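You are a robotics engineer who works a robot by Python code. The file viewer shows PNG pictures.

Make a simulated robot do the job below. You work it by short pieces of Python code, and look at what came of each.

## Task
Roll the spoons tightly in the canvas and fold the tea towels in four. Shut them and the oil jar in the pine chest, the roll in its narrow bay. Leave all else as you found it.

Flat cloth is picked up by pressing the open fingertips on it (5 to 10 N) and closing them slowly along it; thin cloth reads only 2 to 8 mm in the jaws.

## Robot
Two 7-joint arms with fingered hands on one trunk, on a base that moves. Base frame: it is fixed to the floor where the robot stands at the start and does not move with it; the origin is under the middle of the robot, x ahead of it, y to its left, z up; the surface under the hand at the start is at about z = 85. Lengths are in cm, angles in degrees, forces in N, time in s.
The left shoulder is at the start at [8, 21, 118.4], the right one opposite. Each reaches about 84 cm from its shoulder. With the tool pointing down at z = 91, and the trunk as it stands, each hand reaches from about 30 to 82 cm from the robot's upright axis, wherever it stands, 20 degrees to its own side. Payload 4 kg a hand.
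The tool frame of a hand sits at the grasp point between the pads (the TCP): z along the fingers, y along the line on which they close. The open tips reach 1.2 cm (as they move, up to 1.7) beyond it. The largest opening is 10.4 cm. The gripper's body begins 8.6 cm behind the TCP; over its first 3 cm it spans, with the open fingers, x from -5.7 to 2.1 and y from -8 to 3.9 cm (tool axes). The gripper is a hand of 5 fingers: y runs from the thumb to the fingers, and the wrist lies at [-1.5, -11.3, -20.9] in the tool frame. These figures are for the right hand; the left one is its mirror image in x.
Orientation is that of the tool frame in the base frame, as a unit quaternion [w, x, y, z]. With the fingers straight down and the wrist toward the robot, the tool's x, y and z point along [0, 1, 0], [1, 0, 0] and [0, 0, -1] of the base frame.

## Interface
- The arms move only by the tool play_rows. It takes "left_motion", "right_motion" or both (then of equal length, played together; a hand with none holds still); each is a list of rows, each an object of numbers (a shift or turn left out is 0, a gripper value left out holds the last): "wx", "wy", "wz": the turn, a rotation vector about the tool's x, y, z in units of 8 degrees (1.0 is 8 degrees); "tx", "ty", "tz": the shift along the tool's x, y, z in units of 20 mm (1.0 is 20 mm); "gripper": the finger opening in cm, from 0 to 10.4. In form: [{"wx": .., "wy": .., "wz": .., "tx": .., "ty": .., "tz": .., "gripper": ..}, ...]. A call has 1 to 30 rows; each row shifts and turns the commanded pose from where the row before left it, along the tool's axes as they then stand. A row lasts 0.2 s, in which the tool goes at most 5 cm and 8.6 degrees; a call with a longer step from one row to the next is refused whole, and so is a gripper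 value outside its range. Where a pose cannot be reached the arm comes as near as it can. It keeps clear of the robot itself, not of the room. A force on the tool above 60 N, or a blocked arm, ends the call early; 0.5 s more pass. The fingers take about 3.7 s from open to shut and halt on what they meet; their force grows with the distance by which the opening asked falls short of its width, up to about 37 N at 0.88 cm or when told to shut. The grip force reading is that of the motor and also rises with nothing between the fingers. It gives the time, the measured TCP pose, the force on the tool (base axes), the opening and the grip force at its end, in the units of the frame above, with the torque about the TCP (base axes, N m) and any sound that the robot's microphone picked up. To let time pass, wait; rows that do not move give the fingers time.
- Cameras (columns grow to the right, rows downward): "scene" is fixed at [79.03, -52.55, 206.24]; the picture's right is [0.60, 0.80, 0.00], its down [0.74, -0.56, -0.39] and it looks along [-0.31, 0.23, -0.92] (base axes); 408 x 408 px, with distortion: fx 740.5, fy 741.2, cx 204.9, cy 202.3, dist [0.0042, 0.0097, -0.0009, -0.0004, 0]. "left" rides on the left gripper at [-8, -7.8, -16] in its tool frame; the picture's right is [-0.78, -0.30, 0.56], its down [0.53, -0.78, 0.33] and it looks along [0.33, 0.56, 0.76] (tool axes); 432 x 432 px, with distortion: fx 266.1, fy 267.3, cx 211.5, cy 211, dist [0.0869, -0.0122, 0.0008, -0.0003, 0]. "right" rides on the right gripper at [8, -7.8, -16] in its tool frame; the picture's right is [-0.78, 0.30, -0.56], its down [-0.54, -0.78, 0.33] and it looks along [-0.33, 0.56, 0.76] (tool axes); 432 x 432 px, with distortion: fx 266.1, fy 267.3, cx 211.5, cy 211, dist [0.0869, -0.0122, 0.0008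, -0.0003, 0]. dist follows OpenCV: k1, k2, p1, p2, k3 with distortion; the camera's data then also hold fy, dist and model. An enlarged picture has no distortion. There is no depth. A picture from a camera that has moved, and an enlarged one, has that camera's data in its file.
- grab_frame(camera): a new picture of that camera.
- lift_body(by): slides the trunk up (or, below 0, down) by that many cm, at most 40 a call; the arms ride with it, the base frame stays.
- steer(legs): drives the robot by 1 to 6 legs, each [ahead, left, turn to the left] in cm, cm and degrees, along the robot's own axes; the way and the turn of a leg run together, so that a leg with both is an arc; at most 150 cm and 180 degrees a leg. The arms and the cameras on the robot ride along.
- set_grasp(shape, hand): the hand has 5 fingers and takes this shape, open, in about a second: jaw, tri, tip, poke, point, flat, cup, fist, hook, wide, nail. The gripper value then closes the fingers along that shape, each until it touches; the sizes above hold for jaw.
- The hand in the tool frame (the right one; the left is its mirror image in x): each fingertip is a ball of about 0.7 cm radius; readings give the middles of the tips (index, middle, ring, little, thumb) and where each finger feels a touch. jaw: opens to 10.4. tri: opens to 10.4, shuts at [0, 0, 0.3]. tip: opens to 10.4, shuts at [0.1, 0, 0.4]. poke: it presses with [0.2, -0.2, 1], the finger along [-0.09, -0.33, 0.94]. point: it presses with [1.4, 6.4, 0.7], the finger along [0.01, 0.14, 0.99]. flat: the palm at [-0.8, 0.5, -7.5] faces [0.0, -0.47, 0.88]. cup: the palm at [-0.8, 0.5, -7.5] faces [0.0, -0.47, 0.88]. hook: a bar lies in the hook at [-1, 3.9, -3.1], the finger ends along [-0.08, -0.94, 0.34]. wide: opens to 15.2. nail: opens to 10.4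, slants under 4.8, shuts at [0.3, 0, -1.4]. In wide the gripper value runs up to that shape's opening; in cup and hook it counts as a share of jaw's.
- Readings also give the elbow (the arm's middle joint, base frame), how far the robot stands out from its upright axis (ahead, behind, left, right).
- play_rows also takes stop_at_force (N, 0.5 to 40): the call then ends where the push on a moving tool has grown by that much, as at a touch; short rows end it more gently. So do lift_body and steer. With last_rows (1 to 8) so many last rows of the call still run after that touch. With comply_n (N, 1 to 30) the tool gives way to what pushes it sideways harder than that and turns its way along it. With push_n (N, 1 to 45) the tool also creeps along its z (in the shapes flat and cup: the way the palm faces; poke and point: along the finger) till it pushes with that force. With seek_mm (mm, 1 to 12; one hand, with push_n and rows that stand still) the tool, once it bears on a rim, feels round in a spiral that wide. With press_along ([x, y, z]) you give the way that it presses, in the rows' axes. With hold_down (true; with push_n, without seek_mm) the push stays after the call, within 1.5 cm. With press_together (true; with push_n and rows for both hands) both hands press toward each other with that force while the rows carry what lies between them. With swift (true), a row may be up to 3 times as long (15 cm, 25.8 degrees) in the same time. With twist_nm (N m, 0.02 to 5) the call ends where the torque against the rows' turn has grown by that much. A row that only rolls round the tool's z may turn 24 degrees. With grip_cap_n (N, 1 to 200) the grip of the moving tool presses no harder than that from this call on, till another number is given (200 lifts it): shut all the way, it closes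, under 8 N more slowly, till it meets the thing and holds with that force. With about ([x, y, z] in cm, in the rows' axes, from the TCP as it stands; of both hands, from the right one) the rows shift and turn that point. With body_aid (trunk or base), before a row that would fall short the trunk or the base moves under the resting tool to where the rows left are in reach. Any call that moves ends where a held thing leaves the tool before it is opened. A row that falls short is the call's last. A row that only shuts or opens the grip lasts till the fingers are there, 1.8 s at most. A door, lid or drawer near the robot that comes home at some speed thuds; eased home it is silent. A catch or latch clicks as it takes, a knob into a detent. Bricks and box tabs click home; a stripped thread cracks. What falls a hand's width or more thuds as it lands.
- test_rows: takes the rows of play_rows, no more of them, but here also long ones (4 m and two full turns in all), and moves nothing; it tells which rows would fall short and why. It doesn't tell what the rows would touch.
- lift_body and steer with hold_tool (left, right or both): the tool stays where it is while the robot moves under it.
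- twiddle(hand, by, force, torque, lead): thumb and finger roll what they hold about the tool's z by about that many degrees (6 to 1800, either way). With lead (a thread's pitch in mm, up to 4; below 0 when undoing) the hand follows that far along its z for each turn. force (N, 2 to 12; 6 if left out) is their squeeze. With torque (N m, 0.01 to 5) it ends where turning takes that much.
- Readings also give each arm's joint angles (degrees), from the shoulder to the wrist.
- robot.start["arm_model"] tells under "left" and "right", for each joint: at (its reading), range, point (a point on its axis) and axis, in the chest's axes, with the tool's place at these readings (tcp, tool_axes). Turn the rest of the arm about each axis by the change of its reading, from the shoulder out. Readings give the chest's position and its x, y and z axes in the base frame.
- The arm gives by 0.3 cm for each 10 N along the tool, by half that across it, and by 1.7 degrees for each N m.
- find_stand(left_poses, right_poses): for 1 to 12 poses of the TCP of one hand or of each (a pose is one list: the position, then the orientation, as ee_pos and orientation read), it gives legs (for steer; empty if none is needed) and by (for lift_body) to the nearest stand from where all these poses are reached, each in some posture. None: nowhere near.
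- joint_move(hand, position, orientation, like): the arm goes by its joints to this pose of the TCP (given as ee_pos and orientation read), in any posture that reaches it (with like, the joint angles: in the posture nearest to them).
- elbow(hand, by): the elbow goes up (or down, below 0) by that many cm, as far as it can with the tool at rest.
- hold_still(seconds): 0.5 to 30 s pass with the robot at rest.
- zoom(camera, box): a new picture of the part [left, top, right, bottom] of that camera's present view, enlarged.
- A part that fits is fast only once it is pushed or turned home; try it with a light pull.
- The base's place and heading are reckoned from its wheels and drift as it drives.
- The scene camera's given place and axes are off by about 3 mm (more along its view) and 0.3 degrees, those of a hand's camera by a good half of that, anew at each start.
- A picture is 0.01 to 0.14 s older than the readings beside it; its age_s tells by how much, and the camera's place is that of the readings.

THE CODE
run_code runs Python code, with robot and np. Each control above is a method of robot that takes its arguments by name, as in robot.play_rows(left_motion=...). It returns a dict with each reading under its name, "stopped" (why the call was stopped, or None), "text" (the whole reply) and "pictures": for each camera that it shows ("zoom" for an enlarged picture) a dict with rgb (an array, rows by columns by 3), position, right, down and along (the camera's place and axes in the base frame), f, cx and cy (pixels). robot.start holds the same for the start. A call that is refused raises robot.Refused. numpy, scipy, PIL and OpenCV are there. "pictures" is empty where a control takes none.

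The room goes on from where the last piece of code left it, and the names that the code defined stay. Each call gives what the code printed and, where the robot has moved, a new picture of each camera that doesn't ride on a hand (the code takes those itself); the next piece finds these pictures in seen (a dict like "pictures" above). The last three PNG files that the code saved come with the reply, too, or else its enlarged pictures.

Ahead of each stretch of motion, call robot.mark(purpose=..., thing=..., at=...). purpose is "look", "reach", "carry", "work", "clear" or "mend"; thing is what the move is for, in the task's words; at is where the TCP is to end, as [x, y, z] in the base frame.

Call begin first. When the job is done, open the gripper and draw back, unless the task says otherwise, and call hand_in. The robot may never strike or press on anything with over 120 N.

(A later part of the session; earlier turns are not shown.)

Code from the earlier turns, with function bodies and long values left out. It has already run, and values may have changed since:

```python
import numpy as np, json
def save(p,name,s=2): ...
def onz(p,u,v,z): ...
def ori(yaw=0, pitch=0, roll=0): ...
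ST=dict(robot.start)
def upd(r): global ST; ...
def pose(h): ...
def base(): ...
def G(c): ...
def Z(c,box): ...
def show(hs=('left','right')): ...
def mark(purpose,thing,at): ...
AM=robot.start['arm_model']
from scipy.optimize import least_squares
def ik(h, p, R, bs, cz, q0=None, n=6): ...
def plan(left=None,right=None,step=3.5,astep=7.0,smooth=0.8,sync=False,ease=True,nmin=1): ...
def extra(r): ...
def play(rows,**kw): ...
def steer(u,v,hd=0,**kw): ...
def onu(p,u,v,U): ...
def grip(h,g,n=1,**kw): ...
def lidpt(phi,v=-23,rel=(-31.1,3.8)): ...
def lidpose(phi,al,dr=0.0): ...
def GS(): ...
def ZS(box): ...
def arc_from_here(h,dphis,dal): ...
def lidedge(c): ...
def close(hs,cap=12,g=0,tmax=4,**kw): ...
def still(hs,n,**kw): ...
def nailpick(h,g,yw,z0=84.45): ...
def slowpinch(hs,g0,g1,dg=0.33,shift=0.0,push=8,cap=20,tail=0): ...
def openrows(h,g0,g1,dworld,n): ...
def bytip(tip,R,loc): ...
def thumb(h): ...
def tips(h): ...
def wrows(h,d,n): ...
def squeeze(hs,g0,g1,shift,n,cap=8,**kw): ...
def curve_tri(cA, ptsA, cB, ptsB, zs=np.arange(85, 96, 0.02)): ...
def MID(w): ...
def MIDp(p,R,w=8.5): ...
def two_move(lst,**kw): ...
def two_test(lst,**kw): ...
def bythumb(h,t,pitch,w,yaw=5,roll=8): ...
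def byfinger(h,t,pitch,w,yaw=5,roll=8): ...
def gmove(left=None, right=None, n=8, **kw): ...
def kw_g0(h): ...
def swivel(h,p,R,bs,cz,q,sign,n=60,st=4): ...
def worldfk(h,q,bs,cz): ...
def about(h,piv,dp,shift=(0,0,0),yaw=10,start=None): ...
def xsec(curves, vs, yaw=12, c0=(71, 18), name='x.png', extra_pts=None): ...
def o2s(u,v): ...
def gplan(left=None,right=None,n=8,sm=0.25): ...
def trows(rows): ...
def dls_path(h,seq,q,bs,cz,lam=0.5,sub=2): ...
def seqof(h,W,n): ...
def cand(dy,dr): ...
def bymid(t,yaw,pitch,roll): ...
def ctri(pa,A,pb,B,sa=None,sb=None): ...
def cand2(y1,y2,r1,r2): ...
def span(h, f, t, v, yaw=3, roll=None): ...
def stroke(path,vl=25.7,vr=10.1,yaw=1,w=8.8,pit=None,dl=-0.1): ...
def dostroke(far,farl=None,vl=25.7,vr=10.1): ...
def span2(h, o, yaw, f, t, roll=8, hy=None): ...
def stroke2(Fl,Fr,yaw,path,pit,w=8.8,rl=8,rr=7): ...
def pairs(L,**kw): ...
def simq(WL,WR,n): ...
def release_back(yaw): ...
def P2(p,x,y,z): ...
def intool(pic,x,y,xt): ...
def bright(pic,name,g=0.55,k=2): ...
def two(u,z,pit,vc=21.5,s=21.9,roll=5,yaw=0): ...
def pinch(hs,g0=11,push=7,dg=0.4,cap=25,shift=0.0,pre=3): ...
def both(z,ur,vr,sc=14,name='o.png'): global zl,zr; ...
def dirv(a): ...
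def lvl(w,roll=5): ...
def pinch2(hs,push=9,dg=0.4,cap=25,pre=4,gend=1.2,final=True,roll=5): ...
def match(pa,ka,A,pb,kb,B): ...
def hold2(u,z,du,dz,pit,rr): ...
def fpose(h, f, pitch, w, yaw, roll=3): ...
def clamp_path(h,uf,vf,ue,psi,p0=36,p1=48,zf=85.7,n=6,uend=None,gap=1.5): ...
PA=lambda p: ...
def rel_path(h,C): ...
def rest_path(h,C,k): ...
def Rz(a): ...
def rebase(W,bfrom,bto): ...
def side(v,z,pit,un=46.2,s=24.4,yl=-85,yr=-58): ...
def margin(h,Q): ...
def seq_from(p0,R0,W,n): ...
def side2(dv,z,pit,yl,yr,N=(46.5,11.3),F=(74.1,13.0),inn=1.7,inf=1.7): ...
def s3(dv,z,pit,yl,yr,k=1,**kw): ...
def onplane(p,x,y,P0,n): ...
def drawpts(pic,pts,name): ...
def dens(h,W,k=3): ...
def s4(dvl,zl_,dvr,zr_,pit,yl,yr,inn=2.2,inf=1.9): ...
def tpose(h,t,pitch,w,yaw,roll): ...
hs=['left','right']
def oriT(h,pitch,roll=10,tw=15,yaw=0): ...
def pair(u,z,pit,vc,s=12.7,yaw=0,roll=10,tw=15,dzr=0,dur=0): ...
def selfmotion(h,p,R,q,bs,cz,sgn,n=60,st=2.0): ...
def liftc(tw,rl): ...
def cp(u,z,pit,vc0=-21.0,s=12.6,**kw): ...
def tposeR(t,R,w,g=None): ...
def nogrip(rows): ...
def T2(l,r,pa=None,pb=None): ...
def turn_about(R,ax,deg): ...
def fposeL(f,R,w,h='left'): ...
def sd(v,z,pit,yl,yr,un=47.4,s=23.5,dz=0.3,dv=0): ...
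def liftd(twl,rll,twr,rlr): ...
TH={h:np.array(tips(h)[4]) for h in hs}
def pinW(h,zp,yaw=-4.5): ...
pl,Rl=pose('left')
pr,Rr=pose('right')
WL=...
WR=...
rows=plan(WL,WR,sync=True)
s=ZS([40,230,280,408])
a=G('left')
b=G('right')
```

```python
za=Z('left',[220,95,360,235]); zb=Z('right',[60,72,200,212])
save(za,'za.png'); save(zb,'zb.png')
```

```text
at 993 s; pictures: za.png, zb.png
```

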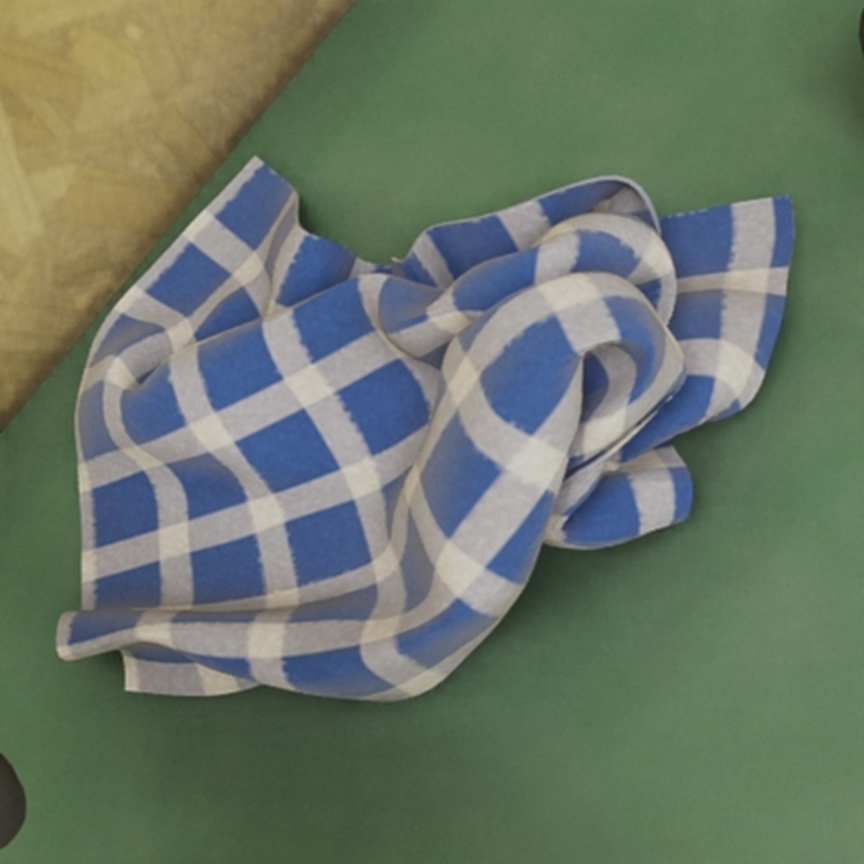

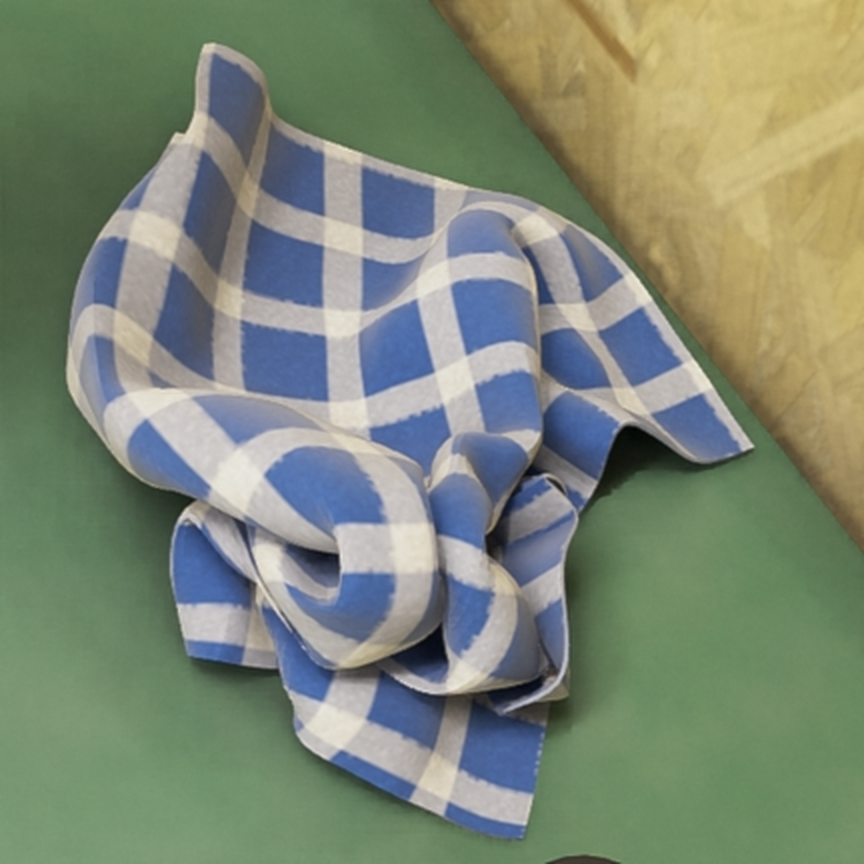

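```python
def TZ(l,r): return T2(l,r,za,zb)
pts=dict(C=((791,196),(523,839)),C_side1=((752,201),(530,806)),C_cross1=((757,281),(437,769)),hem1=((786,282),(420,806)),C_cross2=((735,362),(335,727)),hem2=((752,402),(300,745)),
 A=((256,156),(752,448)),ridgeB=((60,640),(208,45)),B=((126,690),(176,133)),pile=((578,305),(412,548)),pile2=((540,462),(238,478)),loop=((632,182),(560,700)),D_=((690,510),(190,657)),side_under=((665,217),(548,710)))
for k,(l,r) in pts.items(): print(k,TZ(l,r))
print('jar top',T2((765,185),(312,450),a,b))
print('jar base',onz(b,283/2,482/2,85),onz(a,765/2,245/2,85))
zl_=Z('left',[300,100,380,180]); zr_=Z('right',[95,150,175,230]); save(zl_,'zl.png'); save(zr_,'zr.png')
```

```text
C ([97.3, 46.8, 85.8], 0.08)
C_side1 ([98.0, 47.4, 86.0], 0.1)
C_cross1 ([96.0, 49.6, 86.9], 0.2)
hem1 ([95.4, 49.1, 86.3], 0.0)
C_cross2 ([94.5, 51.9, 87.4], 0.01)
hem2 ([94.0, 52.2, 86.2], 0.02)
A ([113.5, 52.3, 86.1], 0.11)
ridgeB ([103.7, 68.5, 90.0], 0.01)
B ([103.5, 68.5, 86.3], 0.12)
pile ([96.8, 53.8, 91.6], 0.26)
pile2 ([94.9, 57.4, 91.1], 0.1)
loop ([99.9, 49.1, 88.0], 0.02)
D_ ([93.1, 55.5, 86.6], 0.01)
side_under ([99.4, 49.1, 87.2], 0.41)
jar top ([93.7, 43.6, 91.1], 0.01)
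jar base [93.04 42.93 85.  ] [93.66 44.21 85.  ]
at 993 s; pictures: zl.png, zr.png
```

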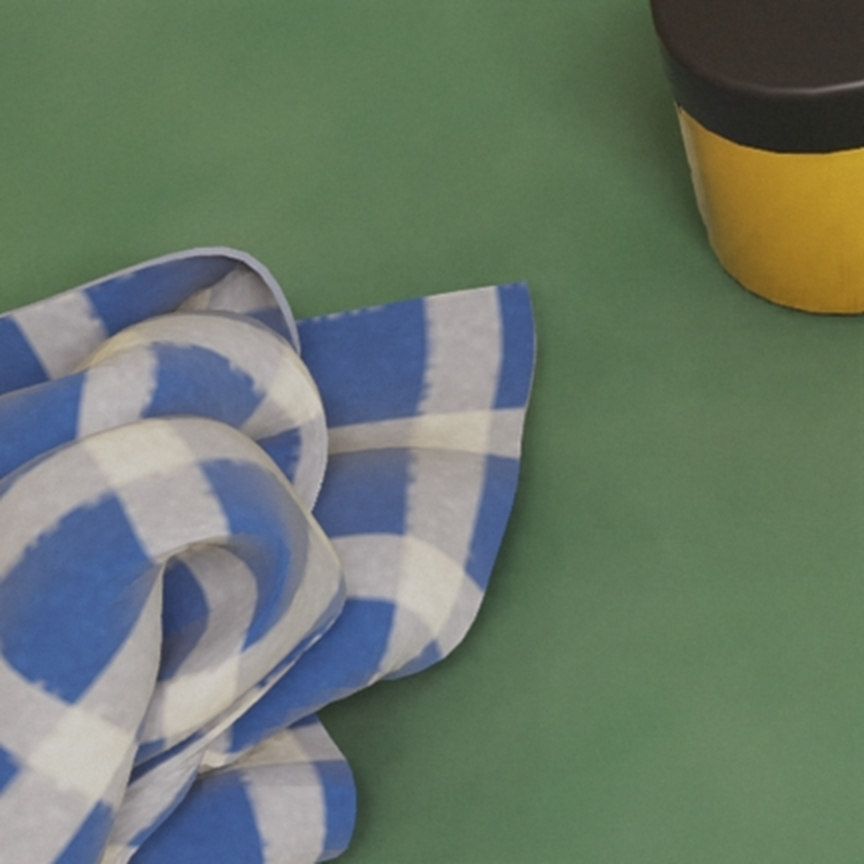

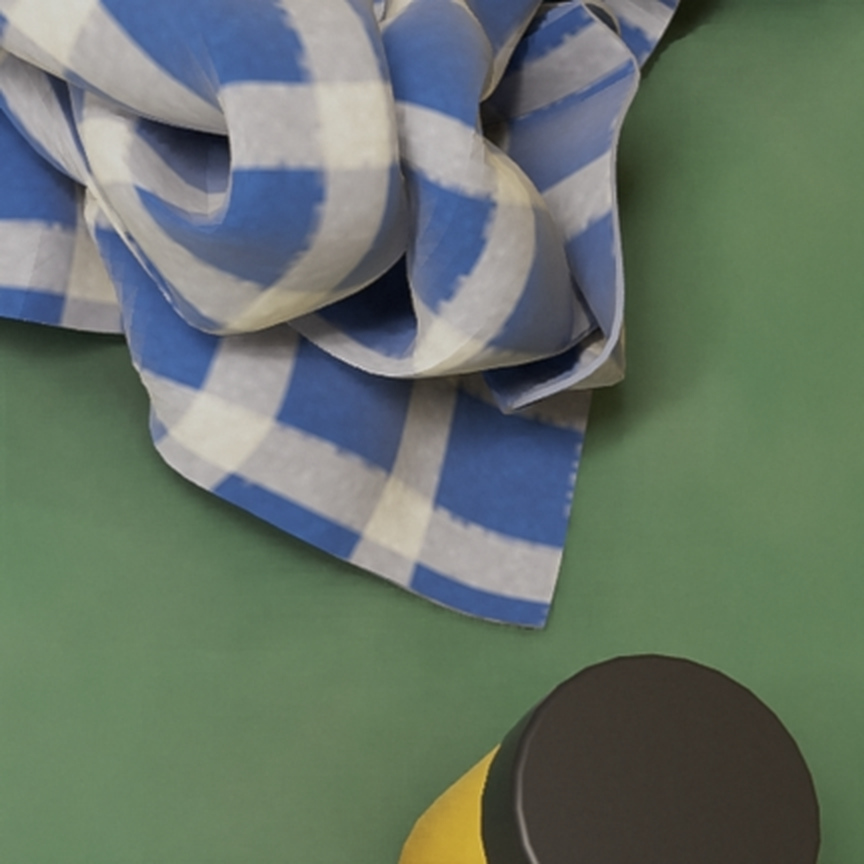

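```python
zj=Z('right',[115,195,190,270]); save(zj,'zj.png')
zk=Z('left',[345,65,420,140]); save(zk,'zk.png')
import cv2
def lidfit(p,z):
    im=p['rgb'].astype(int); m=((im.max(2)<95)&(np.abs(im[...,0]-im[...,1])<18)).astype(np.uint8)
    n,lab,st,_=cv2.connectedComponentsWithStats(m); k=1+np.argmax(st[1:,4]); cs,_=cv2.findContours((lab==k).astype(np.uint8),cv2.RETR_EXTERNAL,cv2.CHAIN_APPROX_NONE)
    P=np.array([onz(p,x,y,z)[:2] for x,y in cs[0][:,0]]); return P
for p in (zj,zk):
    P=lidfit(p,91.0); d=P.mean(0)-p['position'][:2]; d/=np.linalg.norm(d); n=np.array([-d[1],d[0]])
    print('width',np.ptp(P@n).round(2),'centre',(n*((P@n).max()+(P@n).min())/2+d*((P@d).max()-np.ptp(P@n)/2)).round(2))
bs=base(); cz=ST['chest position'][2]
```

```text
width 5.59 centre [93.53 43.04]
width 5.31 centre [93.96 43.94]
at 993 s; pictures: zj.png, zk.png
```

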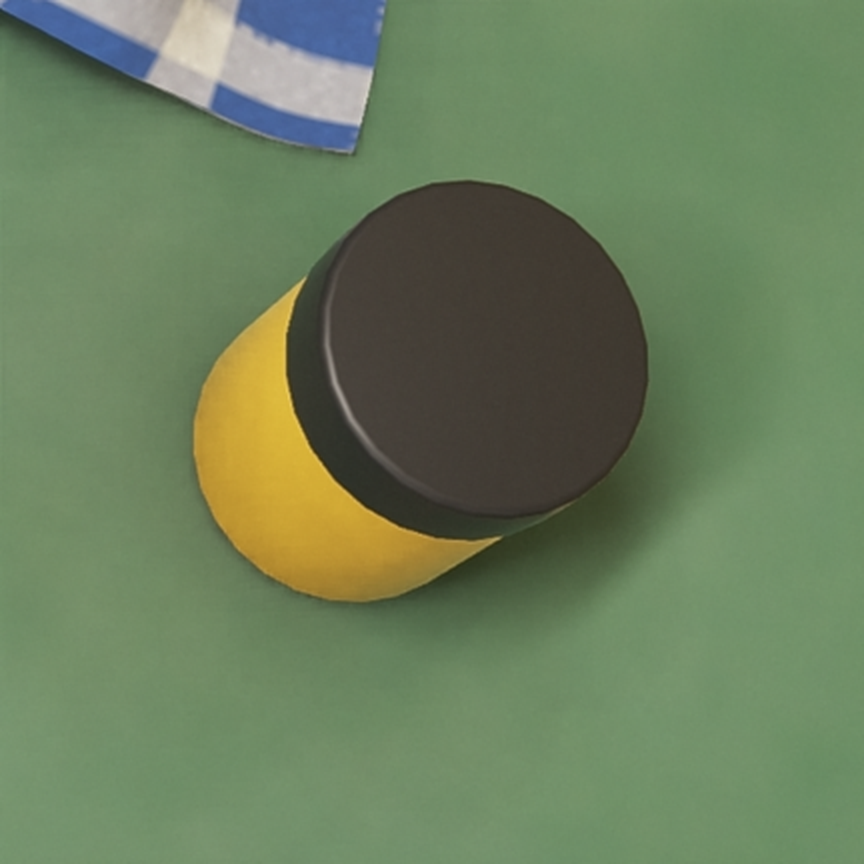

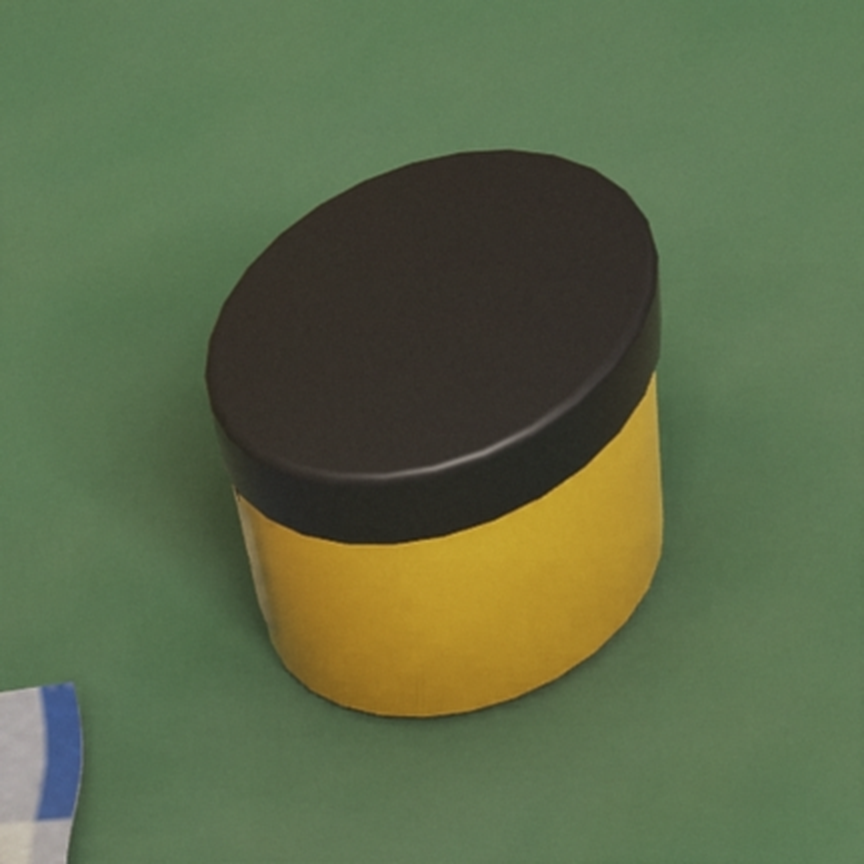

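```python
rimj=[(468,181),(560,205),(625,275),(648,370),(618,460),(525,515),(420,495),(350,430),(324,335),(360,225)]
rimk=[(500,150),(600,178),(657,262),(615,365),(500,448),(380,478),(260,455),(207,372),(255,260),(370,180)]
def res(x):
    o=[]
    for p,P in ((zj,rimj),(zk,rimk)):
        for (px,py) in P:
            q=onz(p,px/2,py/2,x[2]); o.append(np.hypot(q[0]-x[0],q[1]-x[1])-x[3])
    return o
s_=least_squares(res,[93.7,43.6,91,2.5]); print(s_.x.round(2),np.std(s_.fun).round(3))
JAR=s_.x.copy()
for yaw in (-4.5,-20,-35):
  for pit in (0,-8):
    print(yaw,pit,'place',ik('right',(58,-7.5,89.8),ori(yaw,pit,0),bs,cz,ST['right_joint angles']),'pick',ik('right',(93.7,43.8,88.8),ori(10,pit,0),bs,cz,ST['right_joint angles']))
print(AM['right']['range'])
```

```text
[94.08 43.39 90.84  2.34] 0.052
-4.5 0 place (np.float64(0.0), array([ 51.,  37.,  44.,  62.,  12., -87., -85.]), array([ 47.,  22., 109.])) pick (np.float64(0.0), array([-18.,  42.,  24.,  47.,  -8., -50., -13.]), array([ 53.,  41., 110.]))
-4.5 -8 place (np.float64(0.0), array([ 50.,  39.,  40.,  61.,   4., -87., -80.]), array([ 48.,  22., 109.])) pick (np.float64(0.0), array([-15.,  49.,  21.,  37., -11., -56., -10.]), array([ 56.,  40., 112.]))
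-20 0 place (np.float64(0.0), array([ 44.,  33.,  48.,  70.,  11., -80., -71.]), array([ 47.,  25., 107.])) pick (np.float64(0.0), array([-18.,  42.,  24.,  47.,  -8., -50., -13.]), array([ 53.,  41., 110.]))
-20 -8 place (np.float64(0.0), array([ 44.,  36.,  44.,  67.,   2., -82., -66.]), array([ 48.,  24., 108.])) pick (np.float64(0.0), array([-15.,  49.,  21.,  37., -11., -56., -10.]), array([ 56.,  40., 112.]))
-35 0 place (np.float64(0.0), array([ 36.,  29.,  51.,  76.,   7., -72., -55.]), array([ 47.,  28., 106.])) pick (np.float64(0.0), array([-18.,  42.,  24.,  47.,  -8., -50., -13.]), array([ 53.,  41., 110.]))
-35 -8 place (np.float64(0.0), array([ 39.,  33.,  46.,  72.,  -2., -76., -50.]), array([ 48.,  26., 107.])) pick (np.float64(0.0), array([-15.,  49.,  21.,  37., -11., -56., -10.]), array([ 56.,  40., 112.]))
[[-107.0, 107.0], [-66.0, 124.0], [-147.0, 147.0], [2.0, 147.0], [-164.0, 164.0], [-115.0, 115.0], [-172.0, 172.0]]
at 993 s; pictures: none, as the robot has not moved
```

```python
Rj=ori(8,0,0); pj=np.array([JAR[0],JAR[1],88.7])+0.25*Rj[:,0]
mark('reach','oil jar',pj)
W=[(np.array([90.5,42.6,103]),ori(12,0,0),6.6),(pj+np.array([0,0,6.5]),Rj,7.4),(pj,Rj,7.0)]
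rows=plan(None,[(w[0],w[1]) for w in W],step=3.0)
N=len(rows['right_motion'])
for i,r_ in enumerate(rows['right_motion']): r_['gripper']=round(min(7.2,4.5+0.56*(i+1)),2)
print(N)
if trows(rows): play(rows); show(['right'])
print(np.round(tips('right'),1))
a=G('left'); b=G('right'); save(a,'l.png'); save(b,'r.png')
```

```text
10
  | right joints allow a turn about the tool's z of: [70.0, -50.0] / stops so far: 1, the hardest at 65 N
right p [94.11 43.65 88.71] ypr [ 8.1 -0.2 -0. ] F [ 0.9 -0.5  0. ] w 7.08 gf 0.1 elb [ 53.  40. 110.] J [-18.7, 41.4, 22.4, 47.7, -9.3, -50.2, -8.7]
base [27.65 55.29 -0.72] chest z 133.23 t 994.9 stopped None
[[98.3 44.8 88.3]
 [98.5 43.2 88.3]
 [98.8 41.5 88.7]
 [99.1 40.1 90. ]
 [89.9 43.  88.4]]
at 995 s; pictures: scene, l.png, r.png
```

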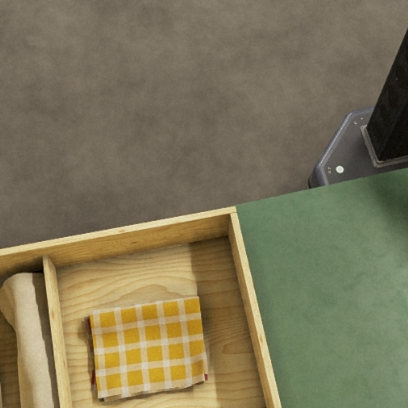

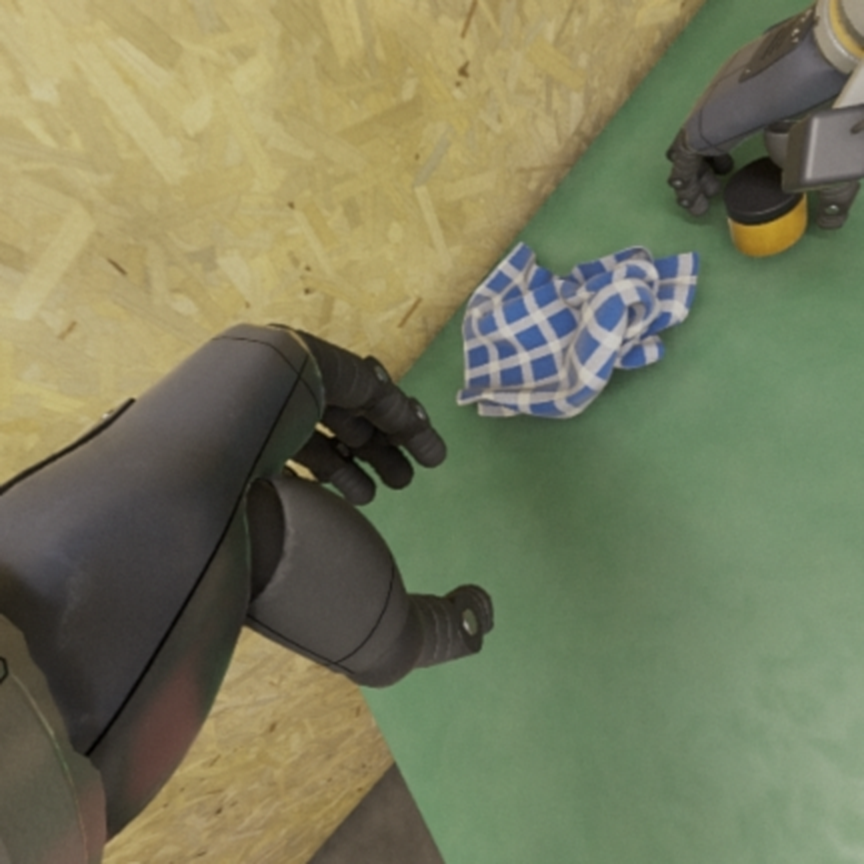

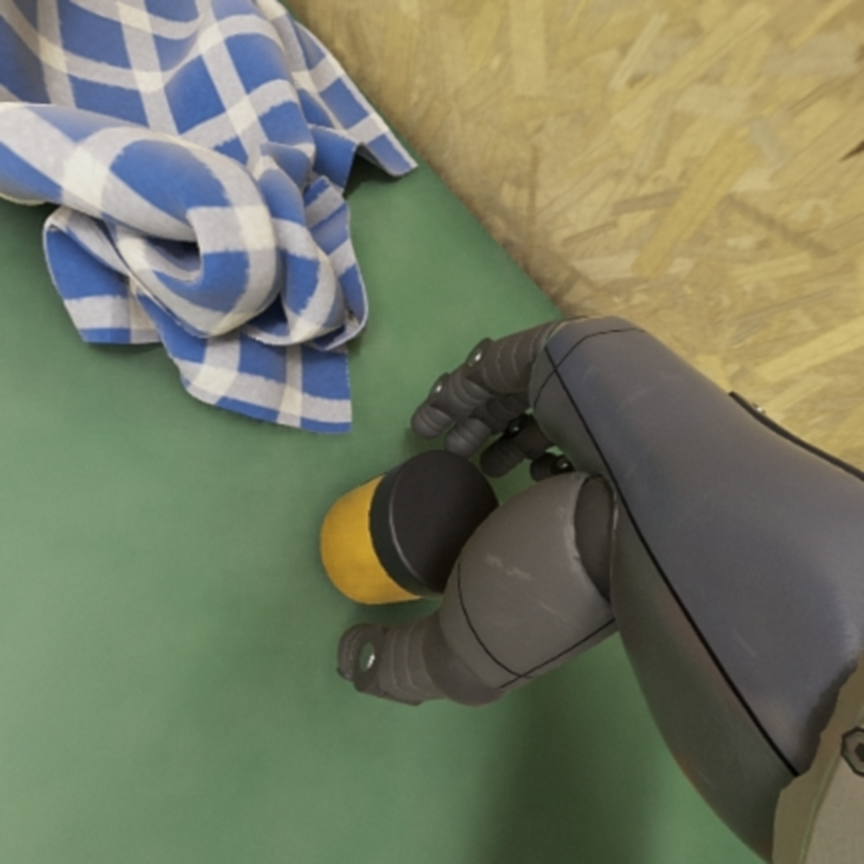

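```python
b0=b
r=close('right',14,0,0); show(['right'])
print(r['text'][:900])
print(np.round(tips('right'),1))
a=G('left'); b=G('right'); save(b,'r.png'); zk2=Z('left',[325,50,425,150]); save(zk2,'zk.png')
```

```text
| right_touch: [[0.39, 2.06, 0.32], [-1.11, 2.21, 0.42], -, -, [-0.09, -2.14, 0.31]] / right joints allow a turn about the tool's z of: [70.0, -50.0] / stops so far: 1, the hardest at 65 N
right p [94.09 43.66 88.74] ypr [ 8.1 -0.2 -0. ] F [ 1.1 -0.3  0.1] w 3.82 gf 14.0 elb [ 53.  40. 110.] J [-18.7, 41.3, 22.4, 47.8, -9.4, -50.2, -8.7]
base [27.65 55.29 -0.72] chest z 133.23 t 997.0 stopped None
clock: 997.0
left_ee_pos: [104.94, 31.61, 112.01]
left_orientation: [-0.002, 0.921, 0.391, -0.001]
left_ft_force: [-1.1, 1.4, 0.9]
left_mean force: [-1.05, 1.39, 0.9]
left_wrist_torque: [-0.31, 0.04, 0.0]
left_width: 4.47
left_gripper_force: 0.1
left_shape: jaw
left_fingertips: [[-0.61, 3.04, 0.46], [1.04, 2.99, 0.44], [2.75, 3.17, -0.04], [4.27, 3.27, -1.18], [-0.1, -3.07, 0.26]]
left_joint angles: [40.2, 58.1, -56.7, 96.6, 46.0, -86.0, 14.9]
left_elbow: [87.0, 63.4, 116.5]
right_ee_pos: [103.7, 2.2, 88.74]
right_orientation: [-0.001, 0.797, 0.605, -0.001]
right_ft_force: [0.9, -0.7, 0.1]
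right_mean force: [0.81, -0.87, 0.12]
right_wrist_torque: [0.12, 0.31, 0.01]
right_width: 3.82
right_gripper_force: 14.0
right_shape: jaw
right_fingertips: [[0.63, 2.49, 0.41], [-1.23, 2.71, 0.37], [-2.72, 1.98, 0.02], [-4.25, 4.1, -1.16], [0.04, -2.71, 0.31]]
right_touch: [[0.39, 2.06, 0.32], [-1.11, 
[[96.5 44.6 88.3]
 [96.9 42.8 88.4]
 [96.4 41.2 88.7]
 [98.7 40.  89.9]
 [91.4 43.3 88.4]]
at 997 s; pictures: scene, r.png, zk.png
```

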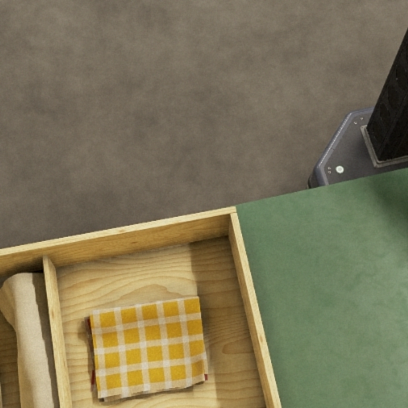

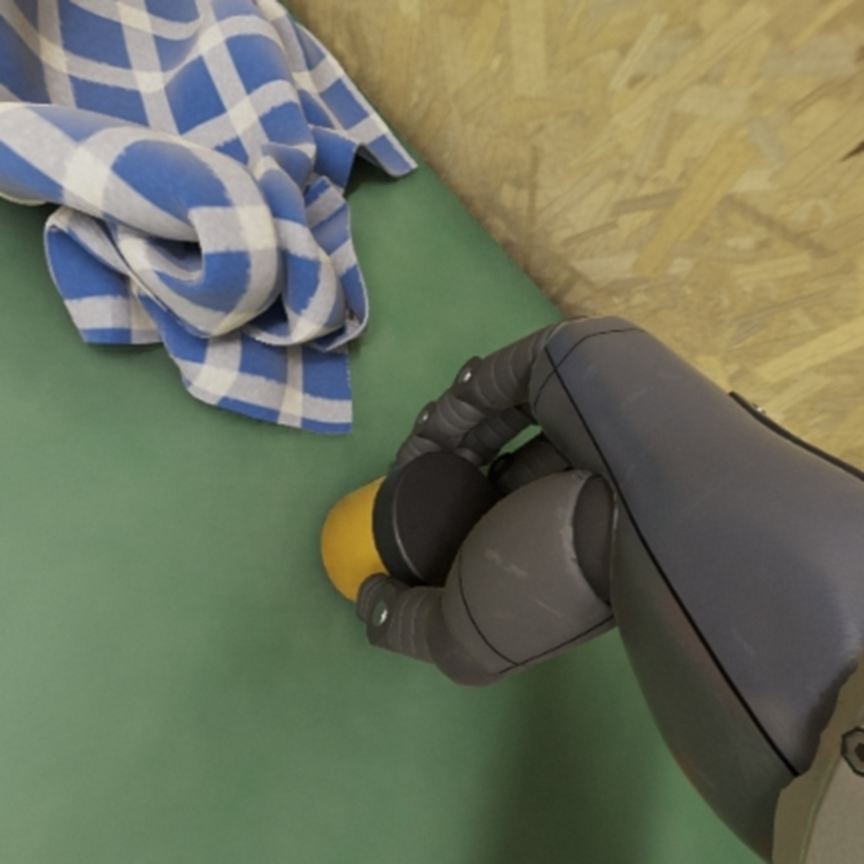

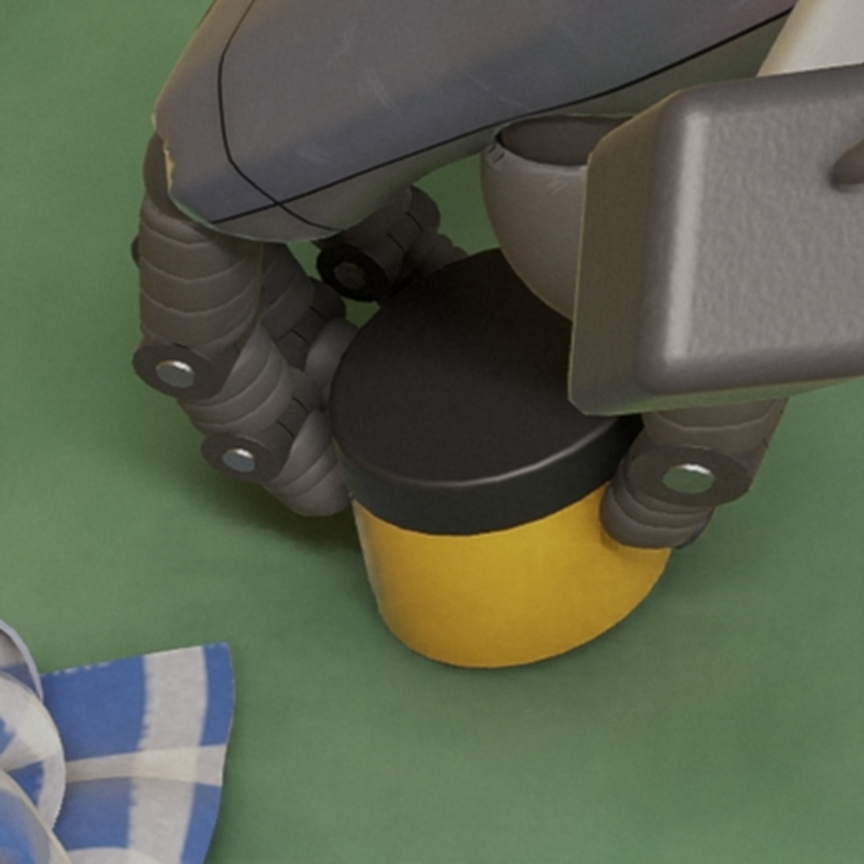

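```python
p0,R0=pose('right')
W=[(p0+np.array([-0.3,-0.2,4]),R0),(np.array([86,33,101.5]),ori(2,0,0)),(np.array([70,10,104]),ori(-6,0,0)),(np.array([59,-7,103]),ori(-10,0,0))]
mark('carry','oil jar',(58,-7.3,89.7))
rows=plan(None,W,step=3.6)
print(len(rows['right_motion']))
if trows(rows): play(rows); show(['right'])
b=G('right'); save(b,'r.png'); s=ZS([120,150,320,350]); save(s,'s.png')
```

```text
20
  | right_touch: [[0.46, 2.04, 0.42], [-1.04, 2.16, 0.39], -, -, [-0.1, -2.26, 0.29]] / right joints allow a turn about the tool's z of: [220.0, -30.0] / stops so far: 1, the hardest at 65 N
right p [ 58.89  -7.04 102.65] ypr [-10.1  -0.1   0.2] F [ 0.4 -0.   0.3] w 3.75 gf 13.8 elb [ 50.  20. 110.] J [46.5, 43.6, 42.1, 80.7, 8.1, -104.2, -70.5]
base [27.65 55.29 -0.72] chest z 133.23 t 1002.1 stopped None
at 1002 s; pictures: scene, r.png, s.png
```

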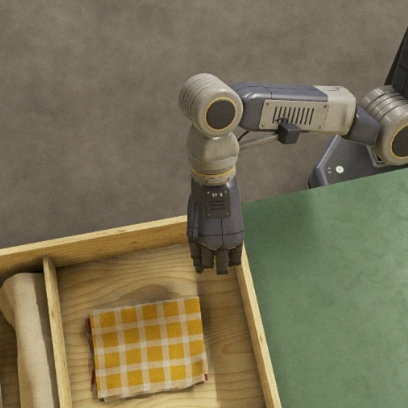

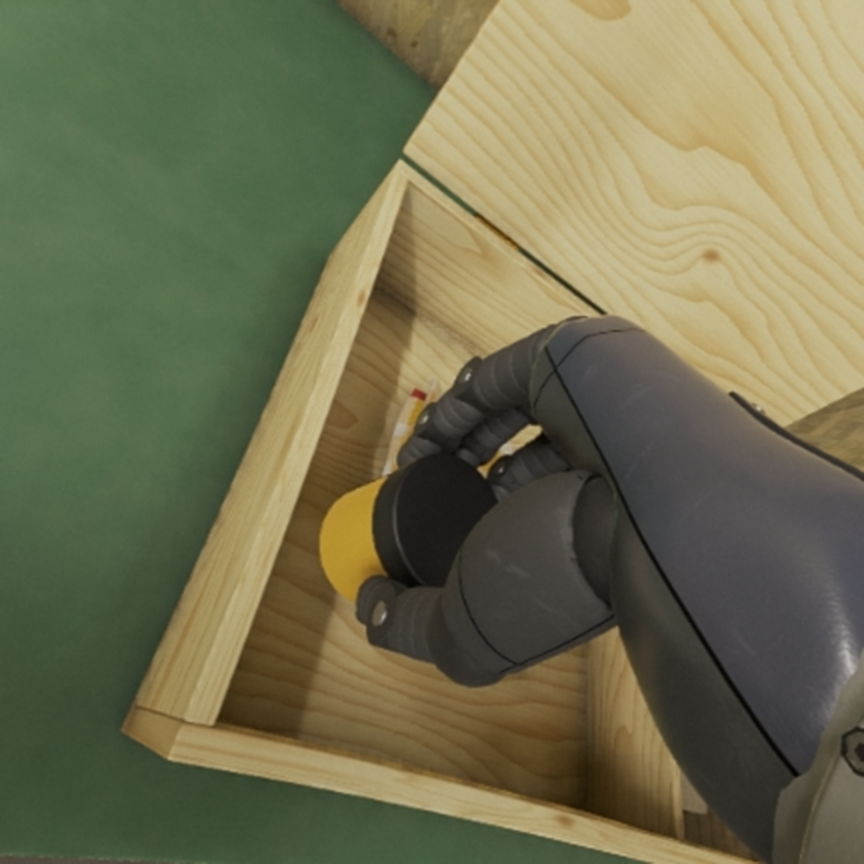

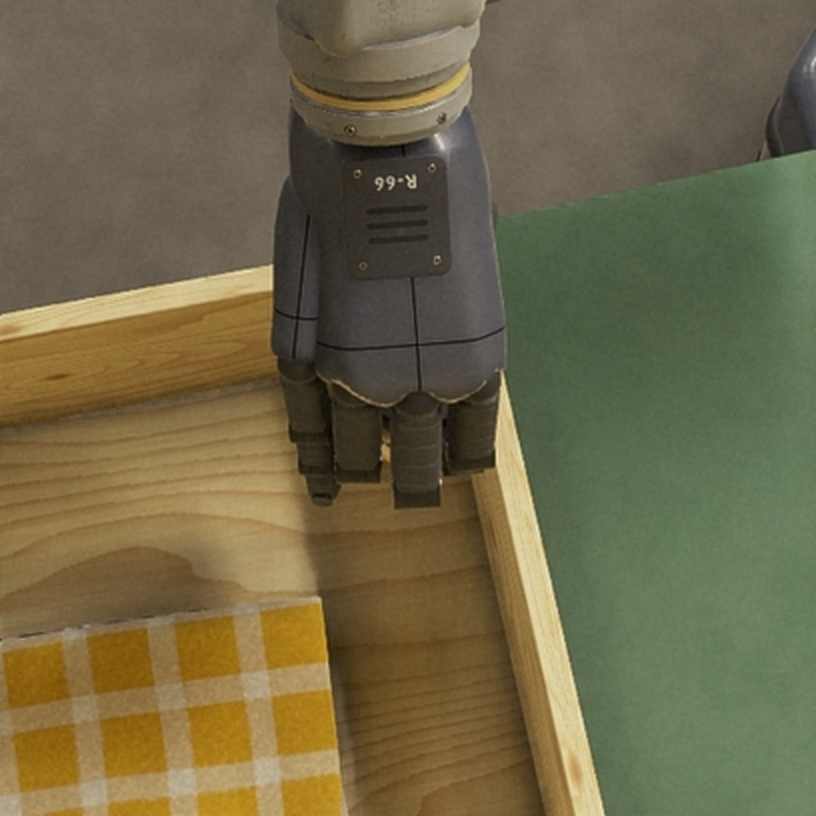

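```python
for nm,(x,y,z) in dict(innerNL=(215,724,96.2),innerFL=(408,181,96.2),nearwall=(585,810,96.2),leftmid=(300,480,96.2),floorFL=(416,312,86),redcorner=(415,390,87)).items():
    print(nm,onz(b,x/2,y/2,z).round(1))
p,R=pose('right')
# jar centre in tool frame
print('jar centre now', (p+R@np.array([-0.45,-0.05,0])).round(2))
```

```text
innerNL [52.  -4.3 96.2]
innerFL [83.8 -6.  96.2]
nearwall [ 51.1 -23.1  96.2]
leftmid [61.5 -4.6 96.2]
floorFL [ 83.7 -13.4  86. ]
redcorner [ 75.5 -14.3  87. ]
jar centre now [ 58.76  -7.48 102.65]
at 1002 s; pictures: none, as the robot has not moved
```

```python
Rp=ori(-3.5,0,0); pp=np.array([59.4,-7.8,89.6])
mark('carry','oil jar',pp)
rows=plan(None,[(pp+np.array([0,0,8.5]),Rp),(pp+np.array([0,0,2.0]),Rp)],step=2.2,astep=3)
if trows(rows):
    r=play(rows); show(['right'])
    if not r['stopped']:
        rows=nogrip(gplan(None,[(pp,Rp,0)],n=5)); r=play(rows,stop_at_force=6); show(['right'])
b=G('right'); save(b,'r.png'); s=ZS([120,150,320,350]); save(s,'s.png')
```

```text
| right_touch: [[0.39, 2.05, 0.31], [-1.03, 2.14, 0.46], -, -, [-0.08, -2.31, 0.27]] / right joints allow a turn about the tool's z of: [190.0, -60.0] / stops so far: 1, the hardest at 65 N
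right p [59.46 -7.81 91.63] ypr [-3.5  0.3 -0. ] F [-0.6 -1.4  1.5] w 3.75 gf 13.7 elb [ 48.  21. 109.] J [49.3, 38.5, 43.3, 64.1, 11.8, -89.9, -83.7]
base [27.65 55.29 -0.72] chest z 133.22 t 1003.9 stopped None
  | right_touch: [[0.39, 1.93, 0.39], [-1.01, 2.15, 0.38], -, -, [-0.1, -2.28, 0.3]] / right joints allow a turn about the tool's z of: [190.0, -60.0] / stops so far: 1, the hardest at 65 N
right p [59.37 -7.82 89.65] ypr [-3.5  0.3 -0. ] F [ 1.4 -0.6 -1. ] w 3.75 gf 13.8 elb [ 47.  21. 109.] J [50.0, 37.7, 43.4, 61.2, 12.4, -86.9, -85.3]
base [27.65 55.29 -0.72] chest z 133.22 t 1005.4 stopped None
at 1005 s; pictures: scene, r.png, s.png
```

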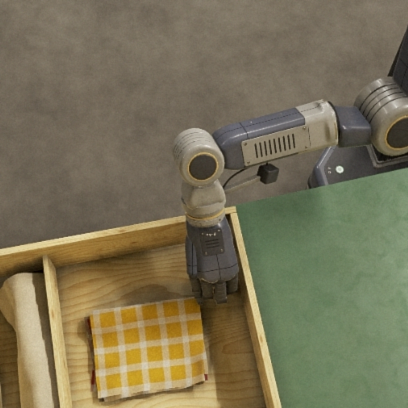

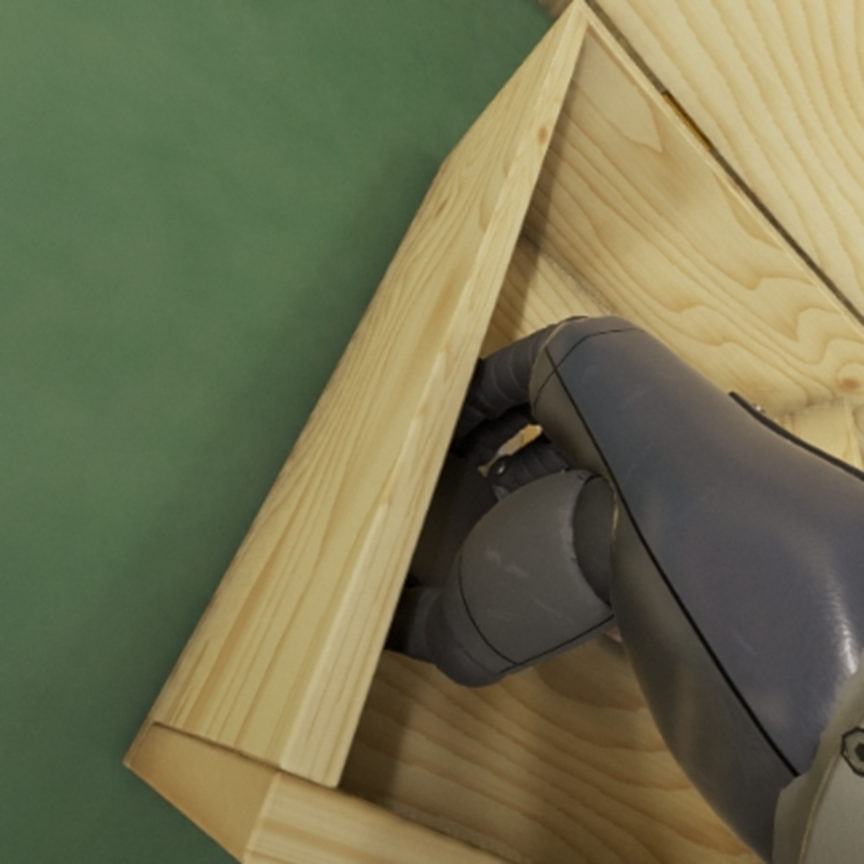

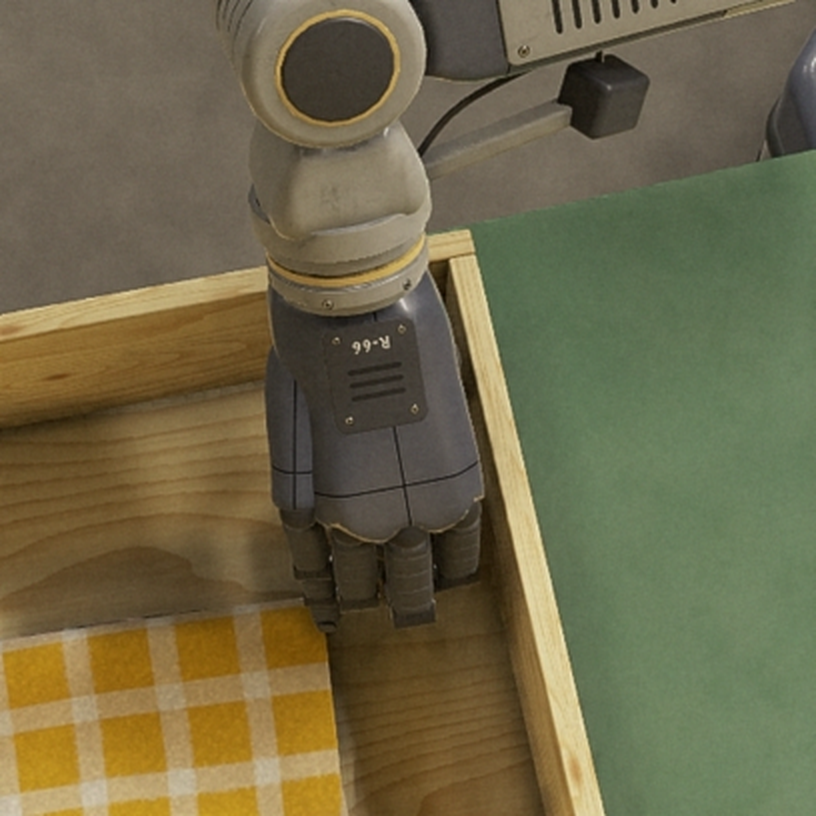

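```python
r=upd(robot.play_rows(right_motion=[dict(tz=0.06)]*6,stop_at_force=5)); extra(r); show(['right'])
```

```text
| right_touch: [[0.45, 2.06, 0.39], [-0.95, 2.25, 0.39], -, -, [-0.15, -2.35, 0.32]] / right joints allow a turn about the tool's z of: [190.0, -60.0] / stops so far: 1, the hardest at 65 N / stopped in row 4 (right hand): the force on the tool changed by as much as was asked; the commanded pose now lies on the row's line, as far along as the tool got
right p [59.43 -7.85 89.63] ypr [-3.5  0.3 -0. ] F [ 0.2 -1.1  1.6] w 3.73 gf 14.0 elb [ 47.  21. 109.] J [50.0, 37.7, 43.4, 61.0, 12.3, -86.8, -85.2]
base [27.65 55.29 -0.72] chest z 133.21 t 1006.6 stopped stopped in row 4 (right hand): the force on the tool changed by as much as was asked; the commanded pose now lies on the row's line, as far along as the tool got
at 1007 s; pictures: scene
```

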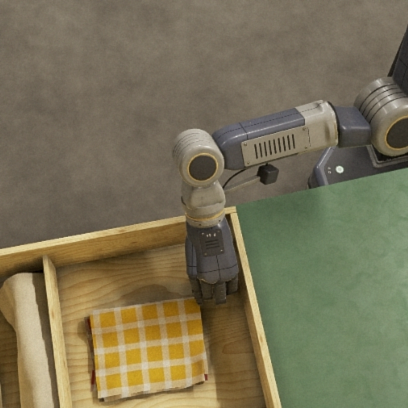

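```python
Cc0=np.array([97.3,46.8,0]); eh=np.array([-0.637,0.77,0]); en=np.array([0.77,0.637,0])
f=Cc0+2.4*eh+2.7*en+np.array([0,0,86.1])
for pit in (4,8,12):
    g=fpose('right',f,pit,2.3,40,0)
    print(pit,np.round(g[0],2),ik('right',g[0],g[1],bs,cz,[-18.7,41.3,22.4,47.8,-9.4,-50.2,-8.7]), ik('right',g[0],g[1],bs,cz-6,[-18.7,41.3,22.4,47.8,-9.4,-50.2,-8.7]))
g=fpose('right',f,8,2.3,40,0)
p0,R0=pose('right')
mark('clear','oil jar',p0+np.array([0,0,12]))
r=upd(robot.play_rows(right_motion=[dict(gripper=5.7)])); show(['right'])
W=[(p0+np.array([0,0,6]),R0),(p0+np.array([0.5,0.5,12]),R0),(np.array([70,12,103.5]),ori(5,3,0)),(np.array([86,36,100]),ori(28,7,0)),(g[0]+np.array([-1.2,-1.0,6.5]),g[1])]
rows=plan(None,W,step=3.8)
N=len(rows['right_motion'])
for i,r_ in enumerate(rows['right_motion']): r_['gripper']=round(float(np.interp(i,[0,6,13],[5.7,5.7,2.3])),2)
mark('reach','blue tea towel',g[0])
if trows(rows): play(rows); show(['right'])
a=G('left'); b=G('right'); save(a,'l.png'); save(b,'r.png')
```

```text
4 [96.26 49.36 86.35] (np.float64(0.0), array([-11.,  57.,  30.,  14.,  11., -41., -60.]), array([ 59.,  40., 115.])) (np.float64(0.0), array([-14.,  53.,  24.,  32.,  12., -54., -51.]), array([ 57.,  40., 108.]))
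8 [96.25 49.35 86.22] (np.float64(0.0), array([-11.,  53.,  31.,  19.,  18., -41., -66.]), array([ 58.,  40., 114.])) (np.float64(0.0), array([-14.,  50.,  25.,  35.,  17., -52., -55.]), array([ 56.,  40., 107.]))
12 [96.24 49.35 86.09] (np.float64(0.0), array([-12.,  51.,  32.,  22.,  24., -40., -72.]), array([ 57.,  40., 113.])) (np.float64(0.0), array([-14.,  48.,  25.,  38.,  22., -51., -59.]), array([ 55.,  40., 106.]))
right p [59.42 -7.87 89.59] ypr [-3.5  0.3 -0. ] F [ 0.  -1.1  1.1] w 5.76 gf 0.1 elb [ 47.  21. 109.] J [50.0, 37.7, 43.4, 61.0, 12.4, -86.7, -85.3]
base [27.65 55.29 -0.72] chest z 133.22 t 1008.1 stopped None
  | right joints allow a turn about the tool's z of: [110.0, -30.0] / stops so far: 1, the hardest at 65 N
right p [94.91 48.4  92.57] ypr [40.   8.   0.1] F [-0.  -0.9 -0.1] w 2.08 gf 0.1 elb [ 55.  39. 111.] J [-14.4, 45.3, 21.2, 45.1, 19.2, -56.6, -52.3]
base [27.65 55.29 -0.72] chest z 133.21 t 1013.9 stopped None
at 1014 s; pictures: scene, l.png, r.png
```

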